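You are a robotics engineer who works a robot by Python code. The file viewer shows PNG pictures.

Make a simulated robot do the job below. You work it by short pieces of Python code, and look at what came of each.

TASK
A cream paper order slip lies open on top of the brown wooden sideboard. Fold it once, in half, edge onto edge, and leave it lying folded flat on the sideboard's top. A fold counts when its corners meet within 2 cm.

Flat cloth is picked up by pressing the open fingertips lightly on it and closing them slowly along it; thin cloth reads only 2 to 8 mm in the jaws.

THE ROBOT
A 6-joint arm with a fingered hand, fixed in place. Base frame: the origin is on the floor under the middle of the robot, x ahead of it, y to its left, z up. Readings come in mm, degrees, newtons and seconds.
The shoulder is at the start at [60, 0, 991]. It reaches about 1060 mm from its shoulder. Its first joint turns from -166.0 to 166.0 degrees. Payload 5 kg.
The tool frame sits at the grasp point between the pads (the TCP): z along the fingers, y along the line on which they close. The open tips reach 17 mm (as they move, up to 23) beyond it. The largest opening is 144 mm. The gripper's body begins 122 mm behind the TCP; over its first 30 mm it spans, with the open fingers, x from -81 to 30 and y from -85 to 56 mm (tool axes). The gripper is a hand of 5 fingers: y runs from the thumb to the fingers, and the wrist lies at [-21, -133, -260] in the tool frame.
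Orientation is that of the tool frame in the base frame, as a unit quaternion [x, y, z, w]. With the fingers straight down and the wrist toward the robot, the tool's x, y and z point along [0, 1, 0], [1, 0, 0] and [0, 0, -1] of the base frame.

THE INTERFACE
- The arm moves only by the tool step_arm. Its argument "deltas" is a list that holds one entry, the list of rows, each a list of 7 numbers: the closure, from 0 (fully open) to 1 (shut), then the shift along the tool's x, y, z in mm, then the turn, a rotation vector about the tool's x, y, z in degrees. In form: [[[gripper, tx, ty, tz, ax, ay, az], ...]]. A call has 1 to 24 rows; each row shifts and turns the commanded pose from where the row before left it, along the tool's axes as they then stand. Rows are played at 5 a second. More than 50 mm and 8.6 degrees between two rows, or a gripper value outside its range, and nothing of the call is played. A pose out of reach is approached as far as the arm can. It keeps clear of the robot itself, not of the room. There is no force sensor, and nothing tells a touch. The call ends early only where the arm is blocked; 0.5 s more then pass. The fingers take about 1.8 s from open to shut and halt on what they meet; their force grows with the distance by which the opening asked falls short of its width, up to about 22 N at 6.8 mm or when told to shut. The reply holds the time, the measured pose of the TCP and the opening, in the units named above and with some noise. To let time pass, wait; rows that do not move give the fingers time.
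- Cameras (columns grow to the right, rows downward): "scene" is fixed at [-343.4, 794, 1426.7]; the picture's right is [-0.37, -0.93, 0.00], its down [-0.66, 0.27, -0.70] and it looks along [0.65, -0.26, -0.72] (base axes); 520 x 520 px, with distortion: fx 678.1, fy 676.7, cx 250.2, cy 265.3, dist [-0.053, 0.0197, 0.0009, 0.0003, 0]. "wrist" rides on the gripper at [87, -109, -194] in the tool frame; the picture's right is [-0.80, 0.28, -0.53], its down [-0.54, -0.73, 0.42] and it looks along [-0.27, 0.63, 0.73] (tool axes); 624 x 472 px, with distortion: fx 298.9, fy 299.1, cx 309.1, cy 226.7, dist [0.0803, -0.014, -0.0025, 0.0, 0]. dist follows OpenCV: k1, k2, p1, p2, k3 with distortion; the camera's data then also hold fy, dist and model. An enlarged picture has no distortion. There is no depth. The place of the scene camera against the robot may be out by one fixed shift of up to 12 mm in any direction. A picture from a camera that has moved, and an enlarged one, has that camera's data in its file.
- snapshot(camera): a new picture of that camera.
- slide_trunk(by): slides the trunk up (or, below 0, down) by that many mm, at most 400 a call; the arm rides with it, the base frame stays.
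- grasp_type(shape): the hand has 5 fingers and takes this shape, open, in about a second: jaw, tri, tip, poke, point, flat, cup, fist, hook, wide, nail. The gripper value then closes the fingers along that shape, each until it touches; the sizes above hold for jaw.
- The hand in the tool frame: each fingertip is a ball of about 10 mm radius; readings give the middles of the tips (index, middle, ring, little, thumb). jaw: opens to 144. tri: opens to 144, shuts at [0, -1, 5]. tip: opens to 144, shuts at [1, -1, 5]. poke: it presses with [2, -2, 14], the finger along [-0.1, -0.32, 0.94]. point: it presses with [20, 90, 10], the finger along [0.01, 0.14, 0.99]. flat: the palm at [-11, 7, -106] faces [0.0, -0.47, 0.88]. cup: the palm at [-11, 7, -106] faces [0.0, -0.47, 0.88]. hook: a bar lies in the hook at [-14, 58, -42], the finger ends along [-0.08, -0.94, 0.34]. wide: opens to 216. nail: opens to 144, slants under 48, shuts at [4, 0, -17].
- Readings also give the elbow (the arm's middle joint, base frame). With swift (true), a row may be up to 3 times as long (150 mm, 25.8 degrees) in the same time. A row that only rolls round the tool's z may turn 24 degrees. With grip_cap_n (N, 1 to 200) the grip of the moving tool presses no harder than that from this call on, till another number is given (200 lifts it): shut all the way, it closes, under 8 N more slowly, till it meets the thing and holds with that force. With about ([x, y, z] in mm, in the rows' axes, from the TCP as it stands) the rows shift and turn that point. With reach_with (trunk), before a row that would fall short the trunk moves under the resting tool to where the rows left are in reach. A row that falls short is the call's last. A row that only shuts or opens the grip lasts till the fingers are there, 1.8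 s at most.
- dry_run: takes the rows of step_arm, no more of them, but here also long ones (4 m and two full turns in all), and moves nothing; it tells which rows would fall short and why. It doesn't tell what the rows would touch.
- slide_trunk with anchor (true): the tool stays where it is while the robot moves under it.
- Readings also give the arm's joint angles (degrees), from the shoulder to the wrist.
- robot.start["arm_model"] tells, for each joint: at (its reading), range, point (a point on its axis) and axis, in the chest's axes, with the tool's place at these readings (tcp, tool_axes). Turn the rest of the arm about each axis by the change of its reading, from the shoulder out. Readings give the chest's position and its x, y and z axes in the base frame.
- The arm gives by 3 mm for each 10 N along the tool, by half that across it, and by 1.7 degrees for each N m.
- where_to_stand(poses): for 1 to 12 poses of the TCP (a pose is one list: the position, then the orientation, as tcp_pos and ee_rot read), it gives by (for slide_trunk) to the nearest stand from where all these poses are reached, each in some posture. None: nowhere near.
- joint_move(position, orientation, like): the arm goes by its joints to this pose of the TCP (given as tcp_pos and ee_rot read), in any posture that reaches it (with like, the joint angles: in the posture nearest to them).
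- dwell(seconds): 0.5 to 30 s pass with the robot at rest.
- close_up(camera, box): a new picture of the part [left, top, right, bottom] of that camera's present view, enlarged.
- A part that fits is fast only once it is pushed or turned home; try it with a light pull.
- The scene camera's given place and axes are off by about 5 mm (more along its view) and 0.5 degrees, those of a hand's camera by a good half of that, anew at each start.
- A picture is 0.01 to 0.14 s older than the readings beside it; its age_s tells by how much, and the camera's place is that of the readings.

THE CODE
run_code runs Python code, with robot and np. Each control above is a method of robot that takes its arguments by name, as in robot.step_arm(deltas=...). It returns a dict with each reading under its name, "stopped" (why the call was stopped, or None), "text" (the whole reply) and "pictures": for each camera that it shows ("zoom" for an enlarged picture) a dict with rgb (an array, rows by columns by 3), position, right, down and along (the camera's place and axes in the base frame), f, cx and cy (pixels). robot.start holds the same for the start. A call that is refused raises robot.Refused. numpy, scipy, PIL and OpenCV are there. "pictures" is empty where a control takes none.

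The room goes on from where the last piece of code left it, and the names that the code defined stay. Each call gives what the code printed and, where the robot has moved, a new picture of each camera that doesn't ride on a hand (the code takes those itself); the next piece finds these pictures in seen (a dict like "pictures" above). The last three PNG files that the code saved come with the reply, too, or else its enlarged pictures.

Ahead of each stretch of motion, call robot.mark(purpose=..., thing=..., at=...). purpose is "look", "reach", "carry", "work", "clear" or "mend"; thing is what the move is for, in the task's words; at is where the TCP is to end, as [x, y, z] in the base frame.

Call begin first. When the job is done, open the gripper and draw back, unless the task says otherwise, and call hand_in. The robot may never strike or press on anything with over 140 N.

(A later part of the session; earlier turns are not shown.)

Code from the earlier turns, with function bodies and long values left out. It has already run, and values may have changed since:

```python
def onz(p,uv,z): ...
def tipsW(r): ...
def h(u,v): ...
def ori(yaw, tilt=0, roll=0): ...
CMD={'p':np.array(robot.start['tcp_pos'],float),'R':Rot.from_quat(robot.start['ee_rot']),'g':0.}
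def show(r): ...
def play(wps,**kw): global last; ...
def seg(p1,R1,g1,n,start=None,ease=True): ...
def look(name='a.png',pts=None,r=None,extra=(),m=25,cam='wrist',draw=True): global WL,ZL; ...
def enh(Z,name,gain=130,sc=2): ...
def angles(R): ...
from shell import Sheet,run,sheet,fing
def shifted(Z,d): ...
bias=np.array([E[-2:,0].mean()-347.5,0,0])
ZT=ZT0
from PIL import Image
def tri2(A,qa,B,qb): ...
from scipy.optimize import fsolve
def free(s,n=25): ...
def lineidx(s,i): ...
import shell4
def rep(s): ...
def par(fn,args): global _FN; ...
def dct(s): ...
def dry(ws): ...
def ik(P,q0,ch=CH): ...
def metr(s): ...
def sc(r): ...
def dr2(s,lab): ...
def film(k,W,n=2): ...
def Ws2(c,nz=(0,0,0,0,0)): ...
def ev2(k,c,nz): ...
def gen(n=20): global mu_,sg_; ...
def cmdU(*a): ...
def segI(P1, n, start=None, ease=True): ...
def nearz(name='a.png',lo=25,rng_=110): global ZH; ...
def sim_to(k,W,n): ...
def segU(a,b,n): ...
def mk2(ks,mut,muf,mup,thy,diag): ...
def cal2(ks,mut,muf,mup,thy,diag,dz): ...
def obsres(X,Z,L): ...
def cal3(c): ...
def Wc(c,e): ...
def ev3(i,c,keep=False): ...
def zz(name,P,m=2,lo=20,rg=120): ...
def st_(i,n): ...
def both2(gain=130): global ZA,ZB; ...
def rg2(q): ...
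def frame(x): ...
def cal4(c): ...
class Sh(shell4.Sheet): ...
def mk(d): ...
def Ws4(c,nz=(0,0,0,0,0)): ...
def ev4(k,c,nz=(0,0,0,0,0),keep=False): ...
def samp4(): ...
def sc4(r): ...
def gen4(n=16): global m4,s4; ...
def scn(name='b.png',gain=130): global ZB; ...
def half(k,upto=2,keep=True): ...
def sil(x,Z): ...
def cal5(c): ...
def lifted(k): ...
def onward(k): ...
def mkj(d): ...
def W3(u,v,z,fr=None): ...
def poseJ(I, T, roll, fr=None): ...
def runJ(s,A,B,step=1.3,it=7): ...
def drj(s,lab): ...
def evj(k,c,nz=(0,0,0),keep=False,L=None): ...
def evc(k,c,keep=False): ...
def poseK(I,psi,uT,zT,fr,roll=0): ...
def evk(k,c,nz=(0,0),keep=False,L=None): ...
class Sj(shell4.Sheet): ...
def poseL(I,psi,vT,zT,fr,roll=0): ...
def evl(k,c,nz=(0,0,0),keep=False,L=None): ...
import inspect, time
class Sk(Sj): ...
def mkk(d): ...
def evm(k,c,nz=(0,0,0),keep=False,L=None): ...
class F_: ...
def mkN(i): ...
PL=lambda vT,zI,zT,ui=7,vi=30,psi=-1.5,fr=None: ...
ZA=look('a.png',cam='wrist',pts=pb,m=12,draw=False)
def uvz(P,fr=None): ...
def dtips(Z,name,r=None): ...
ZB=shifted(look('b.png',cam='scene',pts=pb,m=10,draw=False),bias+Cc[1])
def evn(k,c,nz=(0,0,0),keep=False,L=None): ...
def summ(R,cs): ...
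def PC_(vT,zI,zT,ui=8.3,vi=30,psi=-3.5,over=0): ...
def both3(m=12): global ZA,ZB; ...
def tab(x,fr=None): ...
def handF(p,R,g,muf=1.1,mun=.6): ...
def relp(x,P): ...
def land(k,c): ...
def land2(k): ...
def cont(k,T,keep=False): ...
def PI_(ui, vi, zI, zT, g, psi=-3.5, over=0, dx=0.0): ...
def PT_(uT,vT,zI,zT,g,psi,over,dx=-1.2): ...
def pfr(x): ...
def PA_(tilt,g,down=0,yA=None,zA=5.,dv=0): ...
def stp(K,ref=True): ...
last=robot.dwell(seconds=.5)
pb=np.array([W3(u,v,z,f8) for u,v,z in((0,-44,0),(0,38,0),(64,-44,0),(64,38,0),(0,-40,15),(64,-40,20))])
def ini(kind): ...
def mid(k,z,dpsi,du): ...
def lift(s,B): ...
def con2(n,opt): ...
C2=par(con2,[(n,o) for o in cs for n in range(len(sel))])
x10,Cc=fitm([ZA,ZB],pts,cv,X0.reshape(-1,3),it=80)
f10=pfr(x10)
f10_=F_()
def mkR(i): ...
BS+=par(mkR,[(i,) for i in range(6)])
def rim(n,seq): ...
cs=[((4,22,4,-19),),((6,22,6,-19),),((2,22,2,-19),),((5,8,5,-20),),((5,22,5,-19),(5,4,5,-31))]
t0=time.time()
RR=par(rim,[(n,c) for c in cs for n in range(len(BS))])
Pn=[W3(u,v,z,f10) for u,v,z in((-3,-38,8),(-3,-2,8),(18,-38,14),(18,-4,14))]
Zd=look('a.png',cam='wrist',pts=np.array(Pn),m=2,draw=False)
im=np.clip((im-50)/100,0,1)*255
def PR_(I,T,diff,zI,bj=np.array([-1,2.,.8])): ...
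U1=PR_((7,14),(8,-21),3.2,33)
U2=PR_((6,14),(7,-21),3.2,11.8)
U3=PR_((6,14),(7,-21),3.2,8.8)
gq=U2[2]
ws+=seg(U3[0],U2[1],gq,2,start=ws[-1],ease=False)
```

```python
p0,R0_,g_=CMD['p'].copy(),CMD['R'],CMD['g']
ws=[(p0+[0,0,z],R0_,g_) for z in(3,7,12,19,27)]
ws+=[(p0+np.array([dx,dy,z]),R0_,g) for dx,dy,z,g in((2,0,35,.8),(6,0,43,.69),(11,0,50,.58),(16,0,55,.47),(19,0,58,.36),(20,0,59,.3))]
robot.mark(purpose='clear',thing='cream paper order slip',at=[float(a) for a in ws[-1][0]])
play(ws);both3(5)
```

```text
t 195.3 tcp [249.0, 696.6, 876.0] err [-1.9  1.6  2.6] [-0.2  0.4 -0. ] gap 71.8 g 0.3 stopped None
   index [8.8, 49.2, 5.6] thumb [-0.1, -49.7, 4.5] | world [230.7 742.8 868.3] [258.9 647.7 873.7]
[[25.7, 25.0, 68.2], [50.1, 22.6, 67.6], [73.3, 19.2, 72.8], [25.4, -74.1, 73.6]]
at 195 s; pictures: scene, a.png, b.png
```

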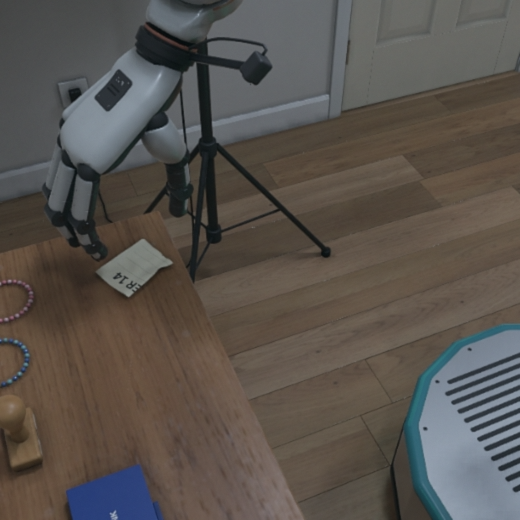

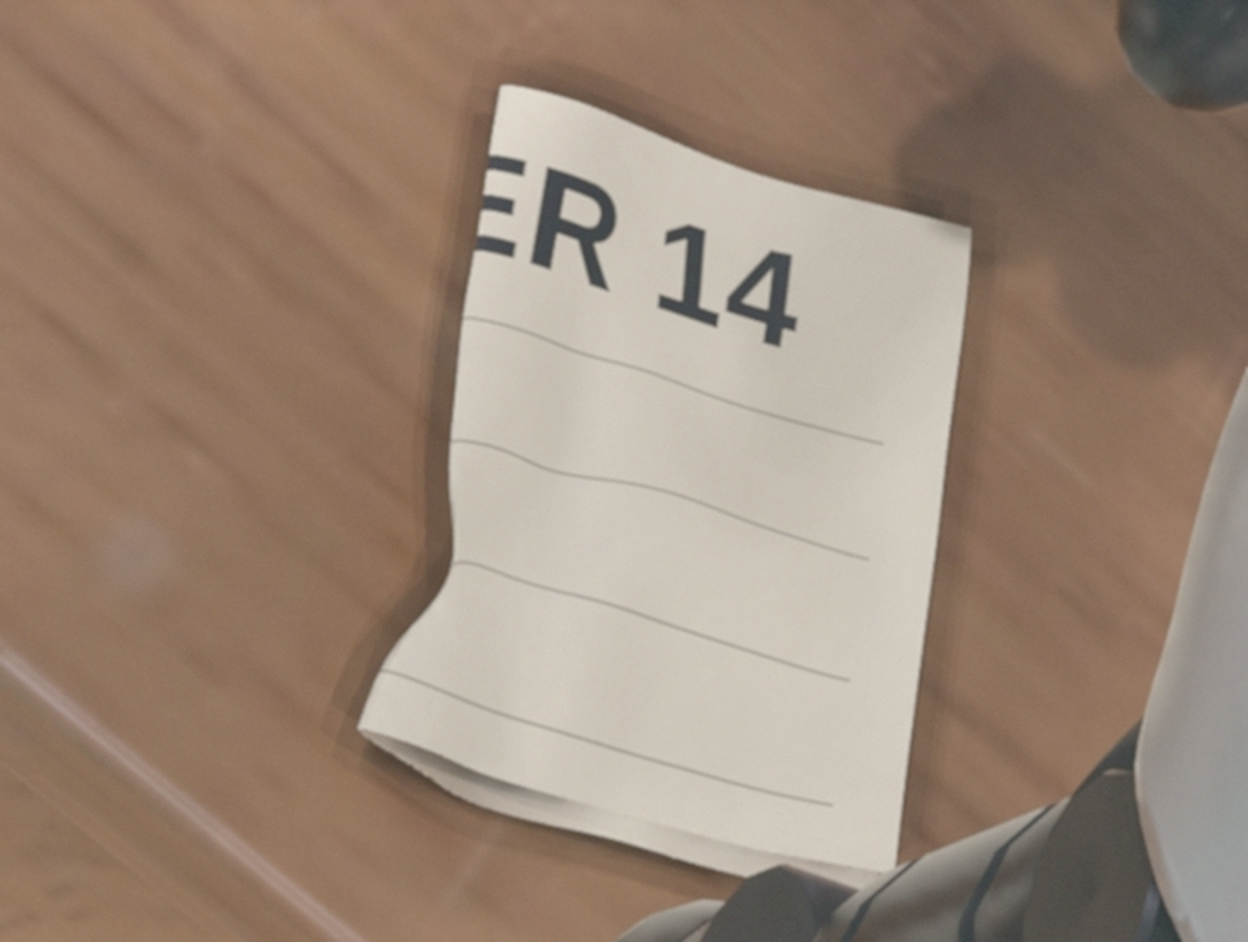

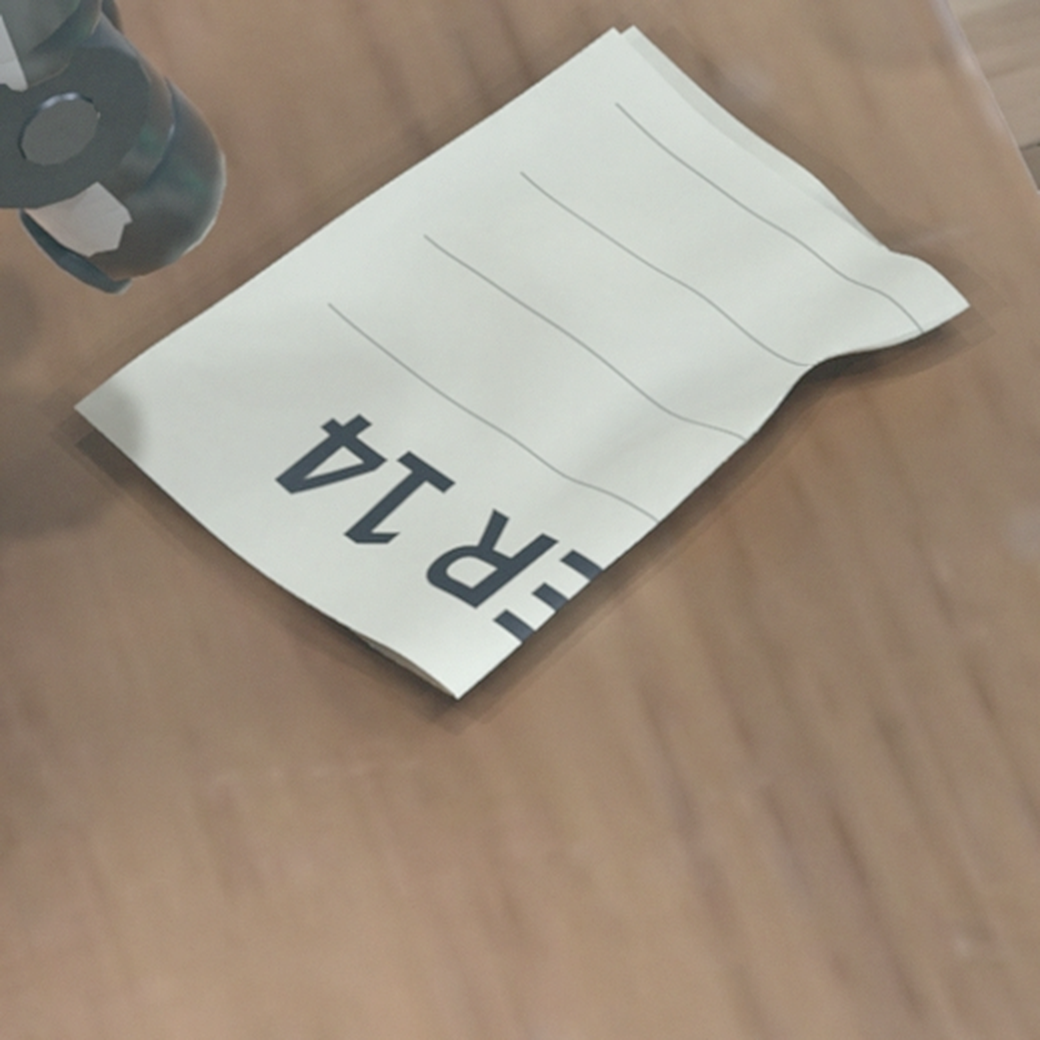

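```python
import cv2
big=np.array([[150,655,800],[150,790,800],[330,655,800],[330,790,800]],float)
Wb=look('c.png',cam='wrist',pts=big,m=0,draw=False);Sb=shifted(look('c.png',cam='scene',pts=big,m=0,draw=False),bias)
gx,gy=np.meshgrid(np.arange(150,330,.25),np.arange(655,790,.25))
def rect_(Z,z):
    P=np.stack([gx,gy,np.full_like(gx,z)],-1)-Z['position'];d=P@Z['along'];u=Z['f']*(P@Z['right'])/d+Z['cx'];v=Z['f']*(P@Z['down'])/d+Z['cy']
    return cv2.remap(Z['rgb'].astype(np.float32),u.astype(np.float32),v.astype(np.float32),cv2.INTER_CUBIC)
A_,B_=rect_(Wb,ZT),rect_(Sb,ZT)
def hp(I):
    g=np.log(I[...,0]+5);return cv2.GaussianBlur(g,(0,0),2.5)-cv2.GaussianBlur(g,(0,0),14)
a_,b_=hp(A_),hp(B_)
for (x0,x1,y0,y1) in[(158,208,662,700),(158,192,690,740),(165,215,742,780),(175,215,660,690),(292,322,690,735)]:
    i0,i1,j0,j1=[int(q) for q in((y0-655)*4,(y1-655)*4,(x0-150)*4,(x1-150)*4)]
    m=cv2.matchTemplate(b_[i0-20:i1+20,j0-20:j1+20],a_[i0:i1,j0:j1],cv2.TM_CCOEFF_NORMED);k=np.unravel_index(m.argmax(),m.shape);print((x0,y0),'scene-wrist dx,dy',(k[1]-20)/4,(k[0]-20)/4,m.max().round(2))
Image.fromarray(np.clip(np.hstack([A_,B_])*1.6,0,255).astype(np.uint8)[::-1]).save('c.png')
TP=[('far top corner',(972,229),(75,407)),('far fold end',(500,85),(458,699)),('near fold end',(358,728),(970,306)),('near top corner',(894,872),(614,28)),('9 end',(883,443),(328,303)),('-4.6 end',(869,559),(424,235)),('-18 end',(849,680),(521,172)),('-32 end',(832,805),(616,103)),('9 fold',(463,320),(658,521)),('-4.6 fold',(450,442),(746,439)),('-18 fold',(453,565),(811,365)),('-32 fold',(381,671),(924,333))]
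for n,qa,qb in TP:print(n,tri2(ZA,qa,ZB,qb))
```

```text
code311:10: RuntimeWarning: invalid value encountered in log
  g=np.log(I[...,0]+5);return cv2.GaussianBlur(g,(0,0),2.5)-cv2.GaussianBlur(g,(0,0),14)
(158, 662) scene-wrist dx,dy 3.0 -4.75 0.96
(158, 690) scene-wrist dx,dy 3.25 -4.5 0.98
(165, 742) scene-wrist dx,dy 3.25 -4.5 0.6
(175, 660) scene-wrist dx,dy 3.0 -4.75 0.92
(292, 690) scene-wrist dx,dy -5.0 -5.0 0.0
far top corner (array([258.9, 755.1, 811.6]), np.float64(1.2))
far fold end (array([205.1, 728.1, 809.6]), np.float64(1.5))
near fold end (array([234.3, 663.5, 814.2]), np.float64(2.1))
near top corner (array([288.5, 687. , 816. ]), np.float64(1.5))
9 end (array([264.2, 726.3, 810.9]), np.float64(1.1))
-4.6 end (array([269.9, 714.1, 811.3]), np.float64(1.3))
-18 end (array([275.1, 701.9, 811.4]), np.float64(1.3))
-32 end (array([280.2, 689.5, 812.8]), np.float64(1.4))
9 fold (array([217.9, 702.7, 813.1]), np.float64(1.5))
-4.6 fold (array([224.4, 691.1, 814.5]), np.float64(1.7))
-18 fold (array([232.3, 681.7, 814.4]), np.float64(1.8))
-32 fold (array([232.9, 669.2, 813.8]), np.float64(2.1))
at 195 s; pictures: c.png
```

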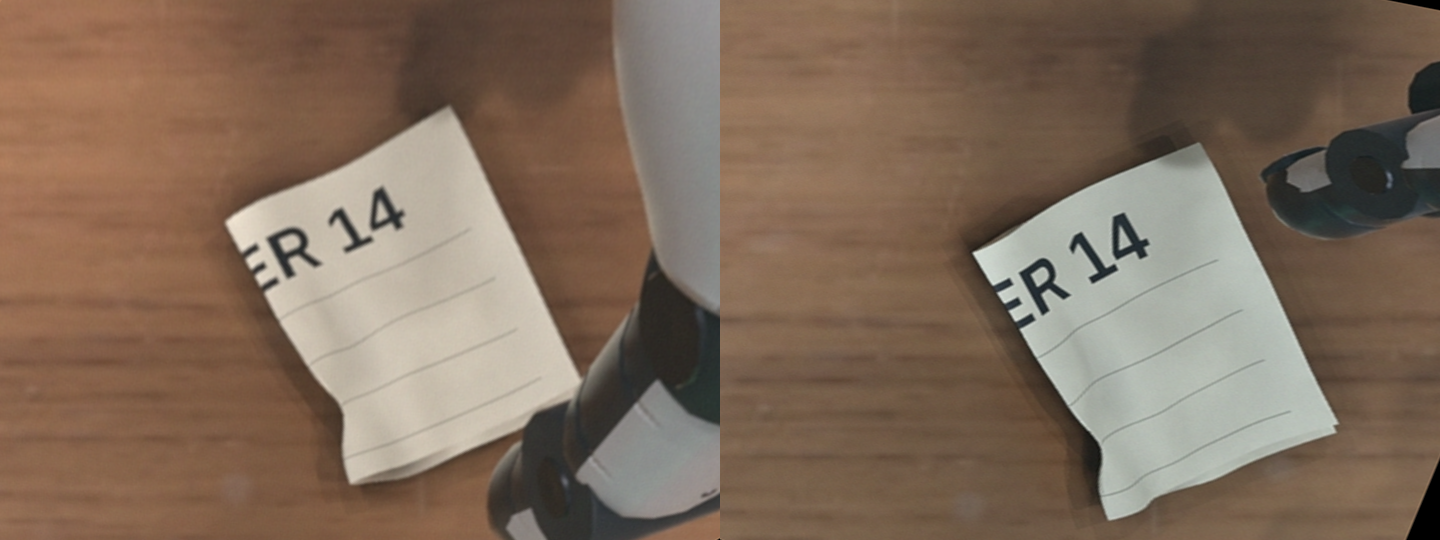

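```python
ZAc=shifted(ZA,np.array([3.1,-4.6,0]))
for n,qa,qb in TP:
    p,e=tri2(ZAc,qa,ZB,qb);print(n,p[:2],'height',round(p[2]-ZT,1),'miss',e)
print('near bottom corner at 3 mm up',onz(ZB,h(633,26),ZT+3).round(1),'at 7',onz(ZB,h(633,26),ZT+7).round(1))
```

```text
far top corner [263.9 754.6] height 6.0 miss 0.4
far fold end [209.1 727.1] height 4.3 miss 0.0
near fold end [239.1 661.6] height 8.3 miss 0.2
near top corner [294.6 685.6] height 9.4 miss 0.4
9 end [269.5 725.4] height 5.0 miss 0.1
-4.6 end [275.3 713.1] height 5.2 miss 0.2
-18 end [280.8 700.6] height 5.1 miss 0.2
-32 end [286.1 688.1] height 6.3 miss 0.1
9 fold [222.2 701.4] height 7.6 miss 0.1
-4.6 fold [228.9 689.6] height 8.8 miss 0.0
-18 fold [237.  680.1] height 8.5 miss 0.1
-32 fold [237.6 667.4] height 7.8 miss 0.3
near bottom corner at 3 mm up [300.6 682.4 803.1] at 7 [296.4 683.1 807.1]
at 195 s; pictures: none, as the robot has not moved
```

```python
ws=seg(CMD['p']+[0,-130,70],CMD['R'],0.,9)
q=np.array(last['joint angles']);ch=np.array(last['chest position']);Q=[]
for P in ws:q,e=ik(P,q,ch);Q.append(q)
print(np.round(Q[0]),np.round(Q[-1]),np.abs(np.array(Q)[:,5]).min())
r=dry(ws)
if 'every row is in reach' in r['text'] and np.abs(np.array(Q)[:,5]).min()>15:
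    robot.mark(purpose='clear',thing='cream paper order slip',at=[float(a) for a in ws[-1][0]])
    play(ws);last=robot.dwell(seconds=3);show(last)
    ZB=shifted(look('b.png',cam='scene',pts=pb,m=5,draw=False),bias);enh(ZB,'b.png',gain=150)
    S0=robot.start['pictures']['scene']['rgb'];S1=robot.snapshot(camera='scene')['pictures']['scene']['rgb']
    Image.fromarray(np.clip(np.hstack([S0,S1])*1.5,0,255).astype(np.uint8)).resize((1560,780),Image.LANCZOS).save('c.png')
```

```text
[ -68.   44.    0.   85. -130.  -32.  120.] [ -62.   24.    0.  108. -124.  -33.  110.] 31.543290142144762
every row is in reach
fingertips at the last pose, as now bent (base frame): [[231.0, 621.0, 936.0], [255.0, 626.0, 936.0], [277.0, 632.0, 941.0], [297.0, 640.0, 960.0], [263.0, 509.0, 942.0]]
t 197.8 tcp [252.9, 566.3, 945.2] err [2.  1.3 1.8] [-0.3  0.1 -0.1] gap 142.5 g 0.0 stopped None
   index [9.4, 79.9, 4.5] thumb [-0.3, -83.7, 2.7] | world [227.8 642.5 937.4] [269.9 484.3 946. ]
t 200.8 tcp [252.9, 566.3, 945.1] err [2.  1.3 1.7] [-0.1  0.4 -0.1] gap 142.6 g 0.0 stopped None
   index [9.4, 79.9, 4.5] thumb [-0.3, -83.7, 2.7] | world [227.8 642.4 937. ] [269.9 484.3 946.2]
at 201 s; pictures: scene, b.png, c.png
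```

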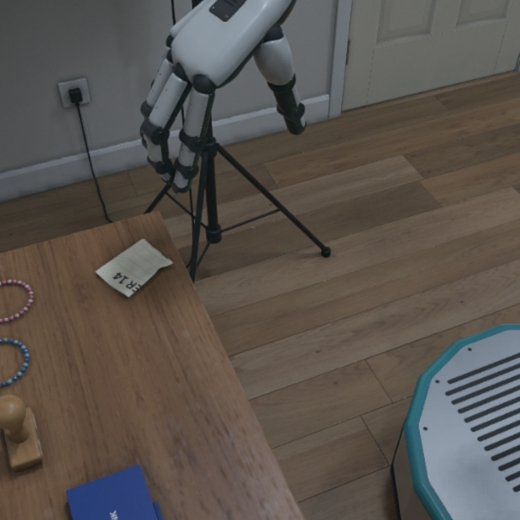

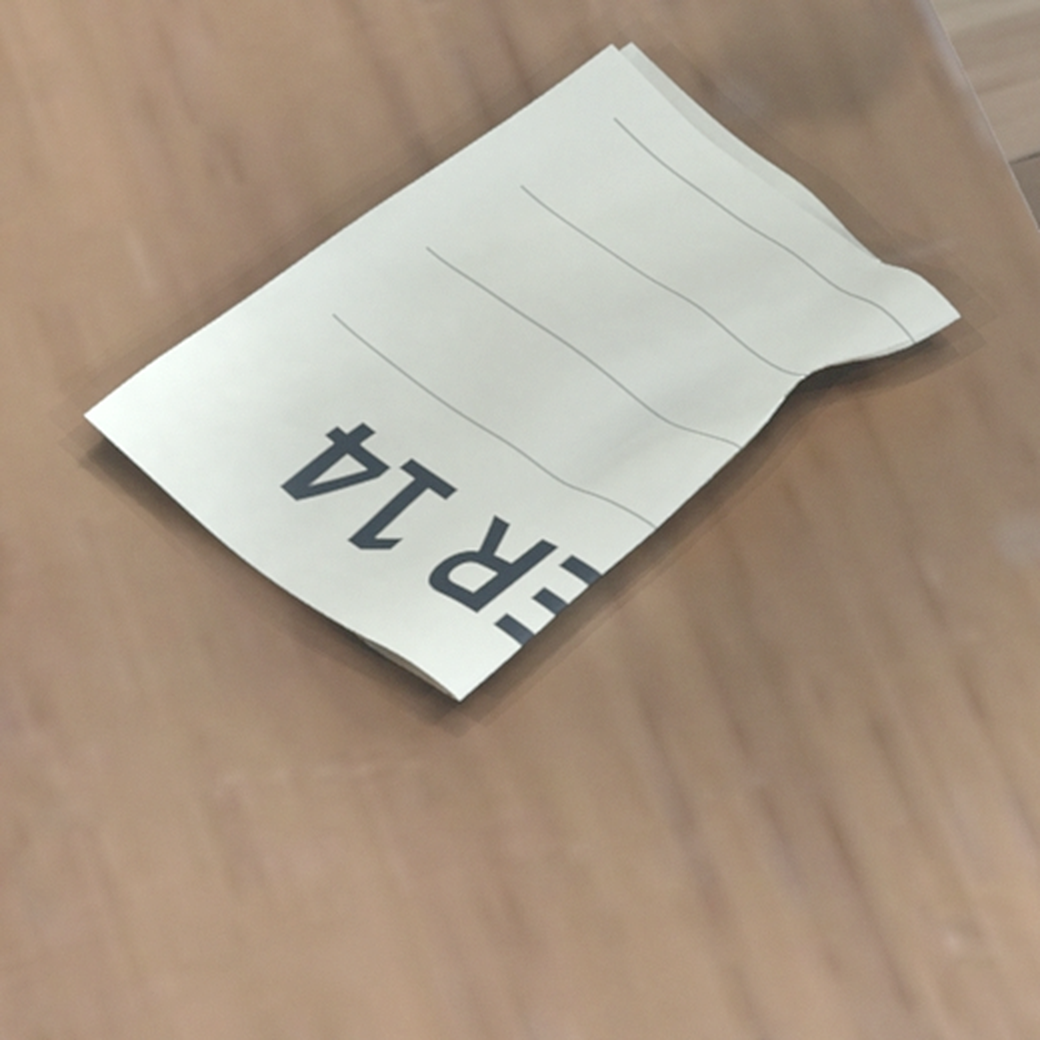

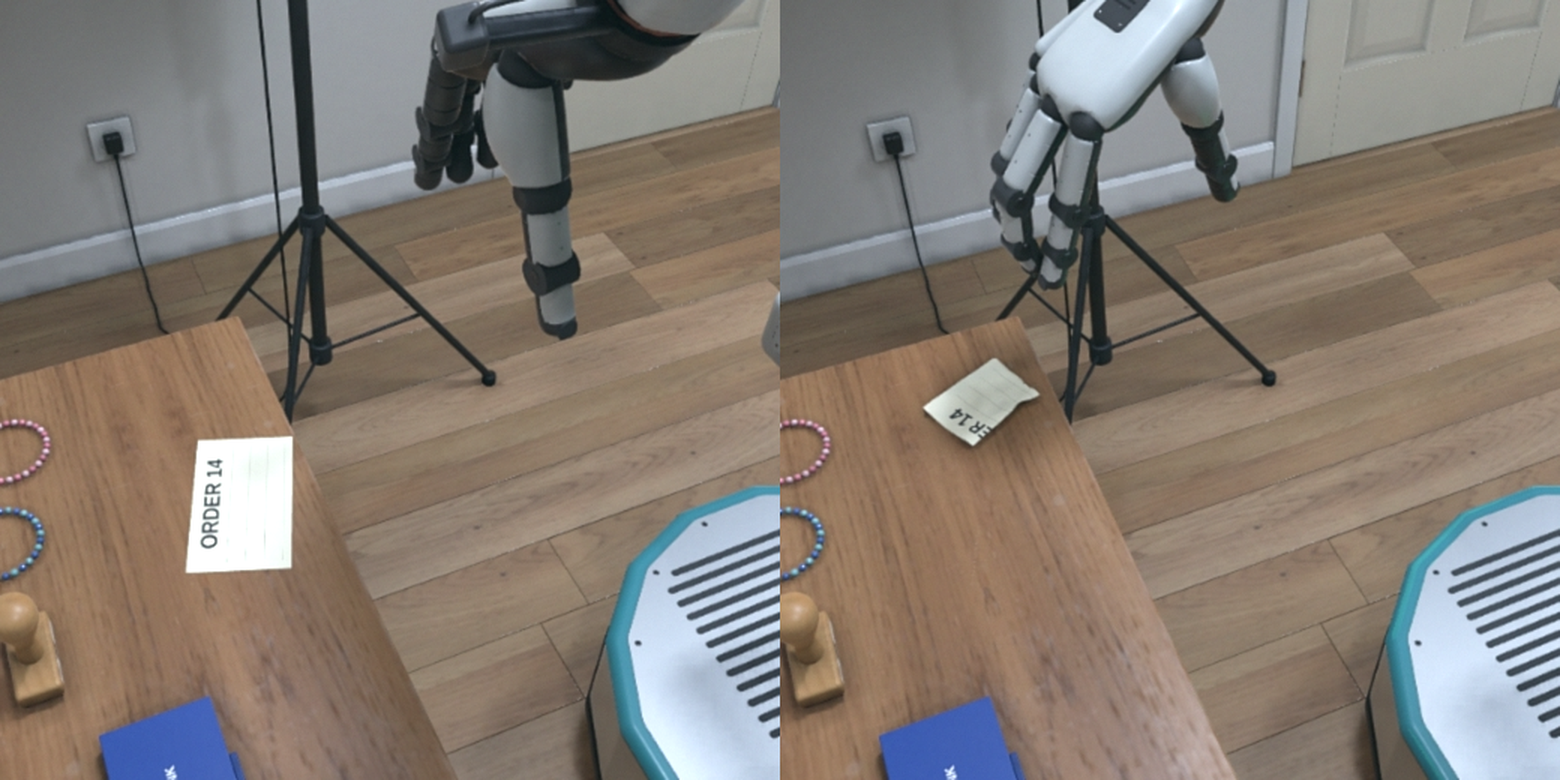

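Request:
hand_in()

```text
Handed in.
```

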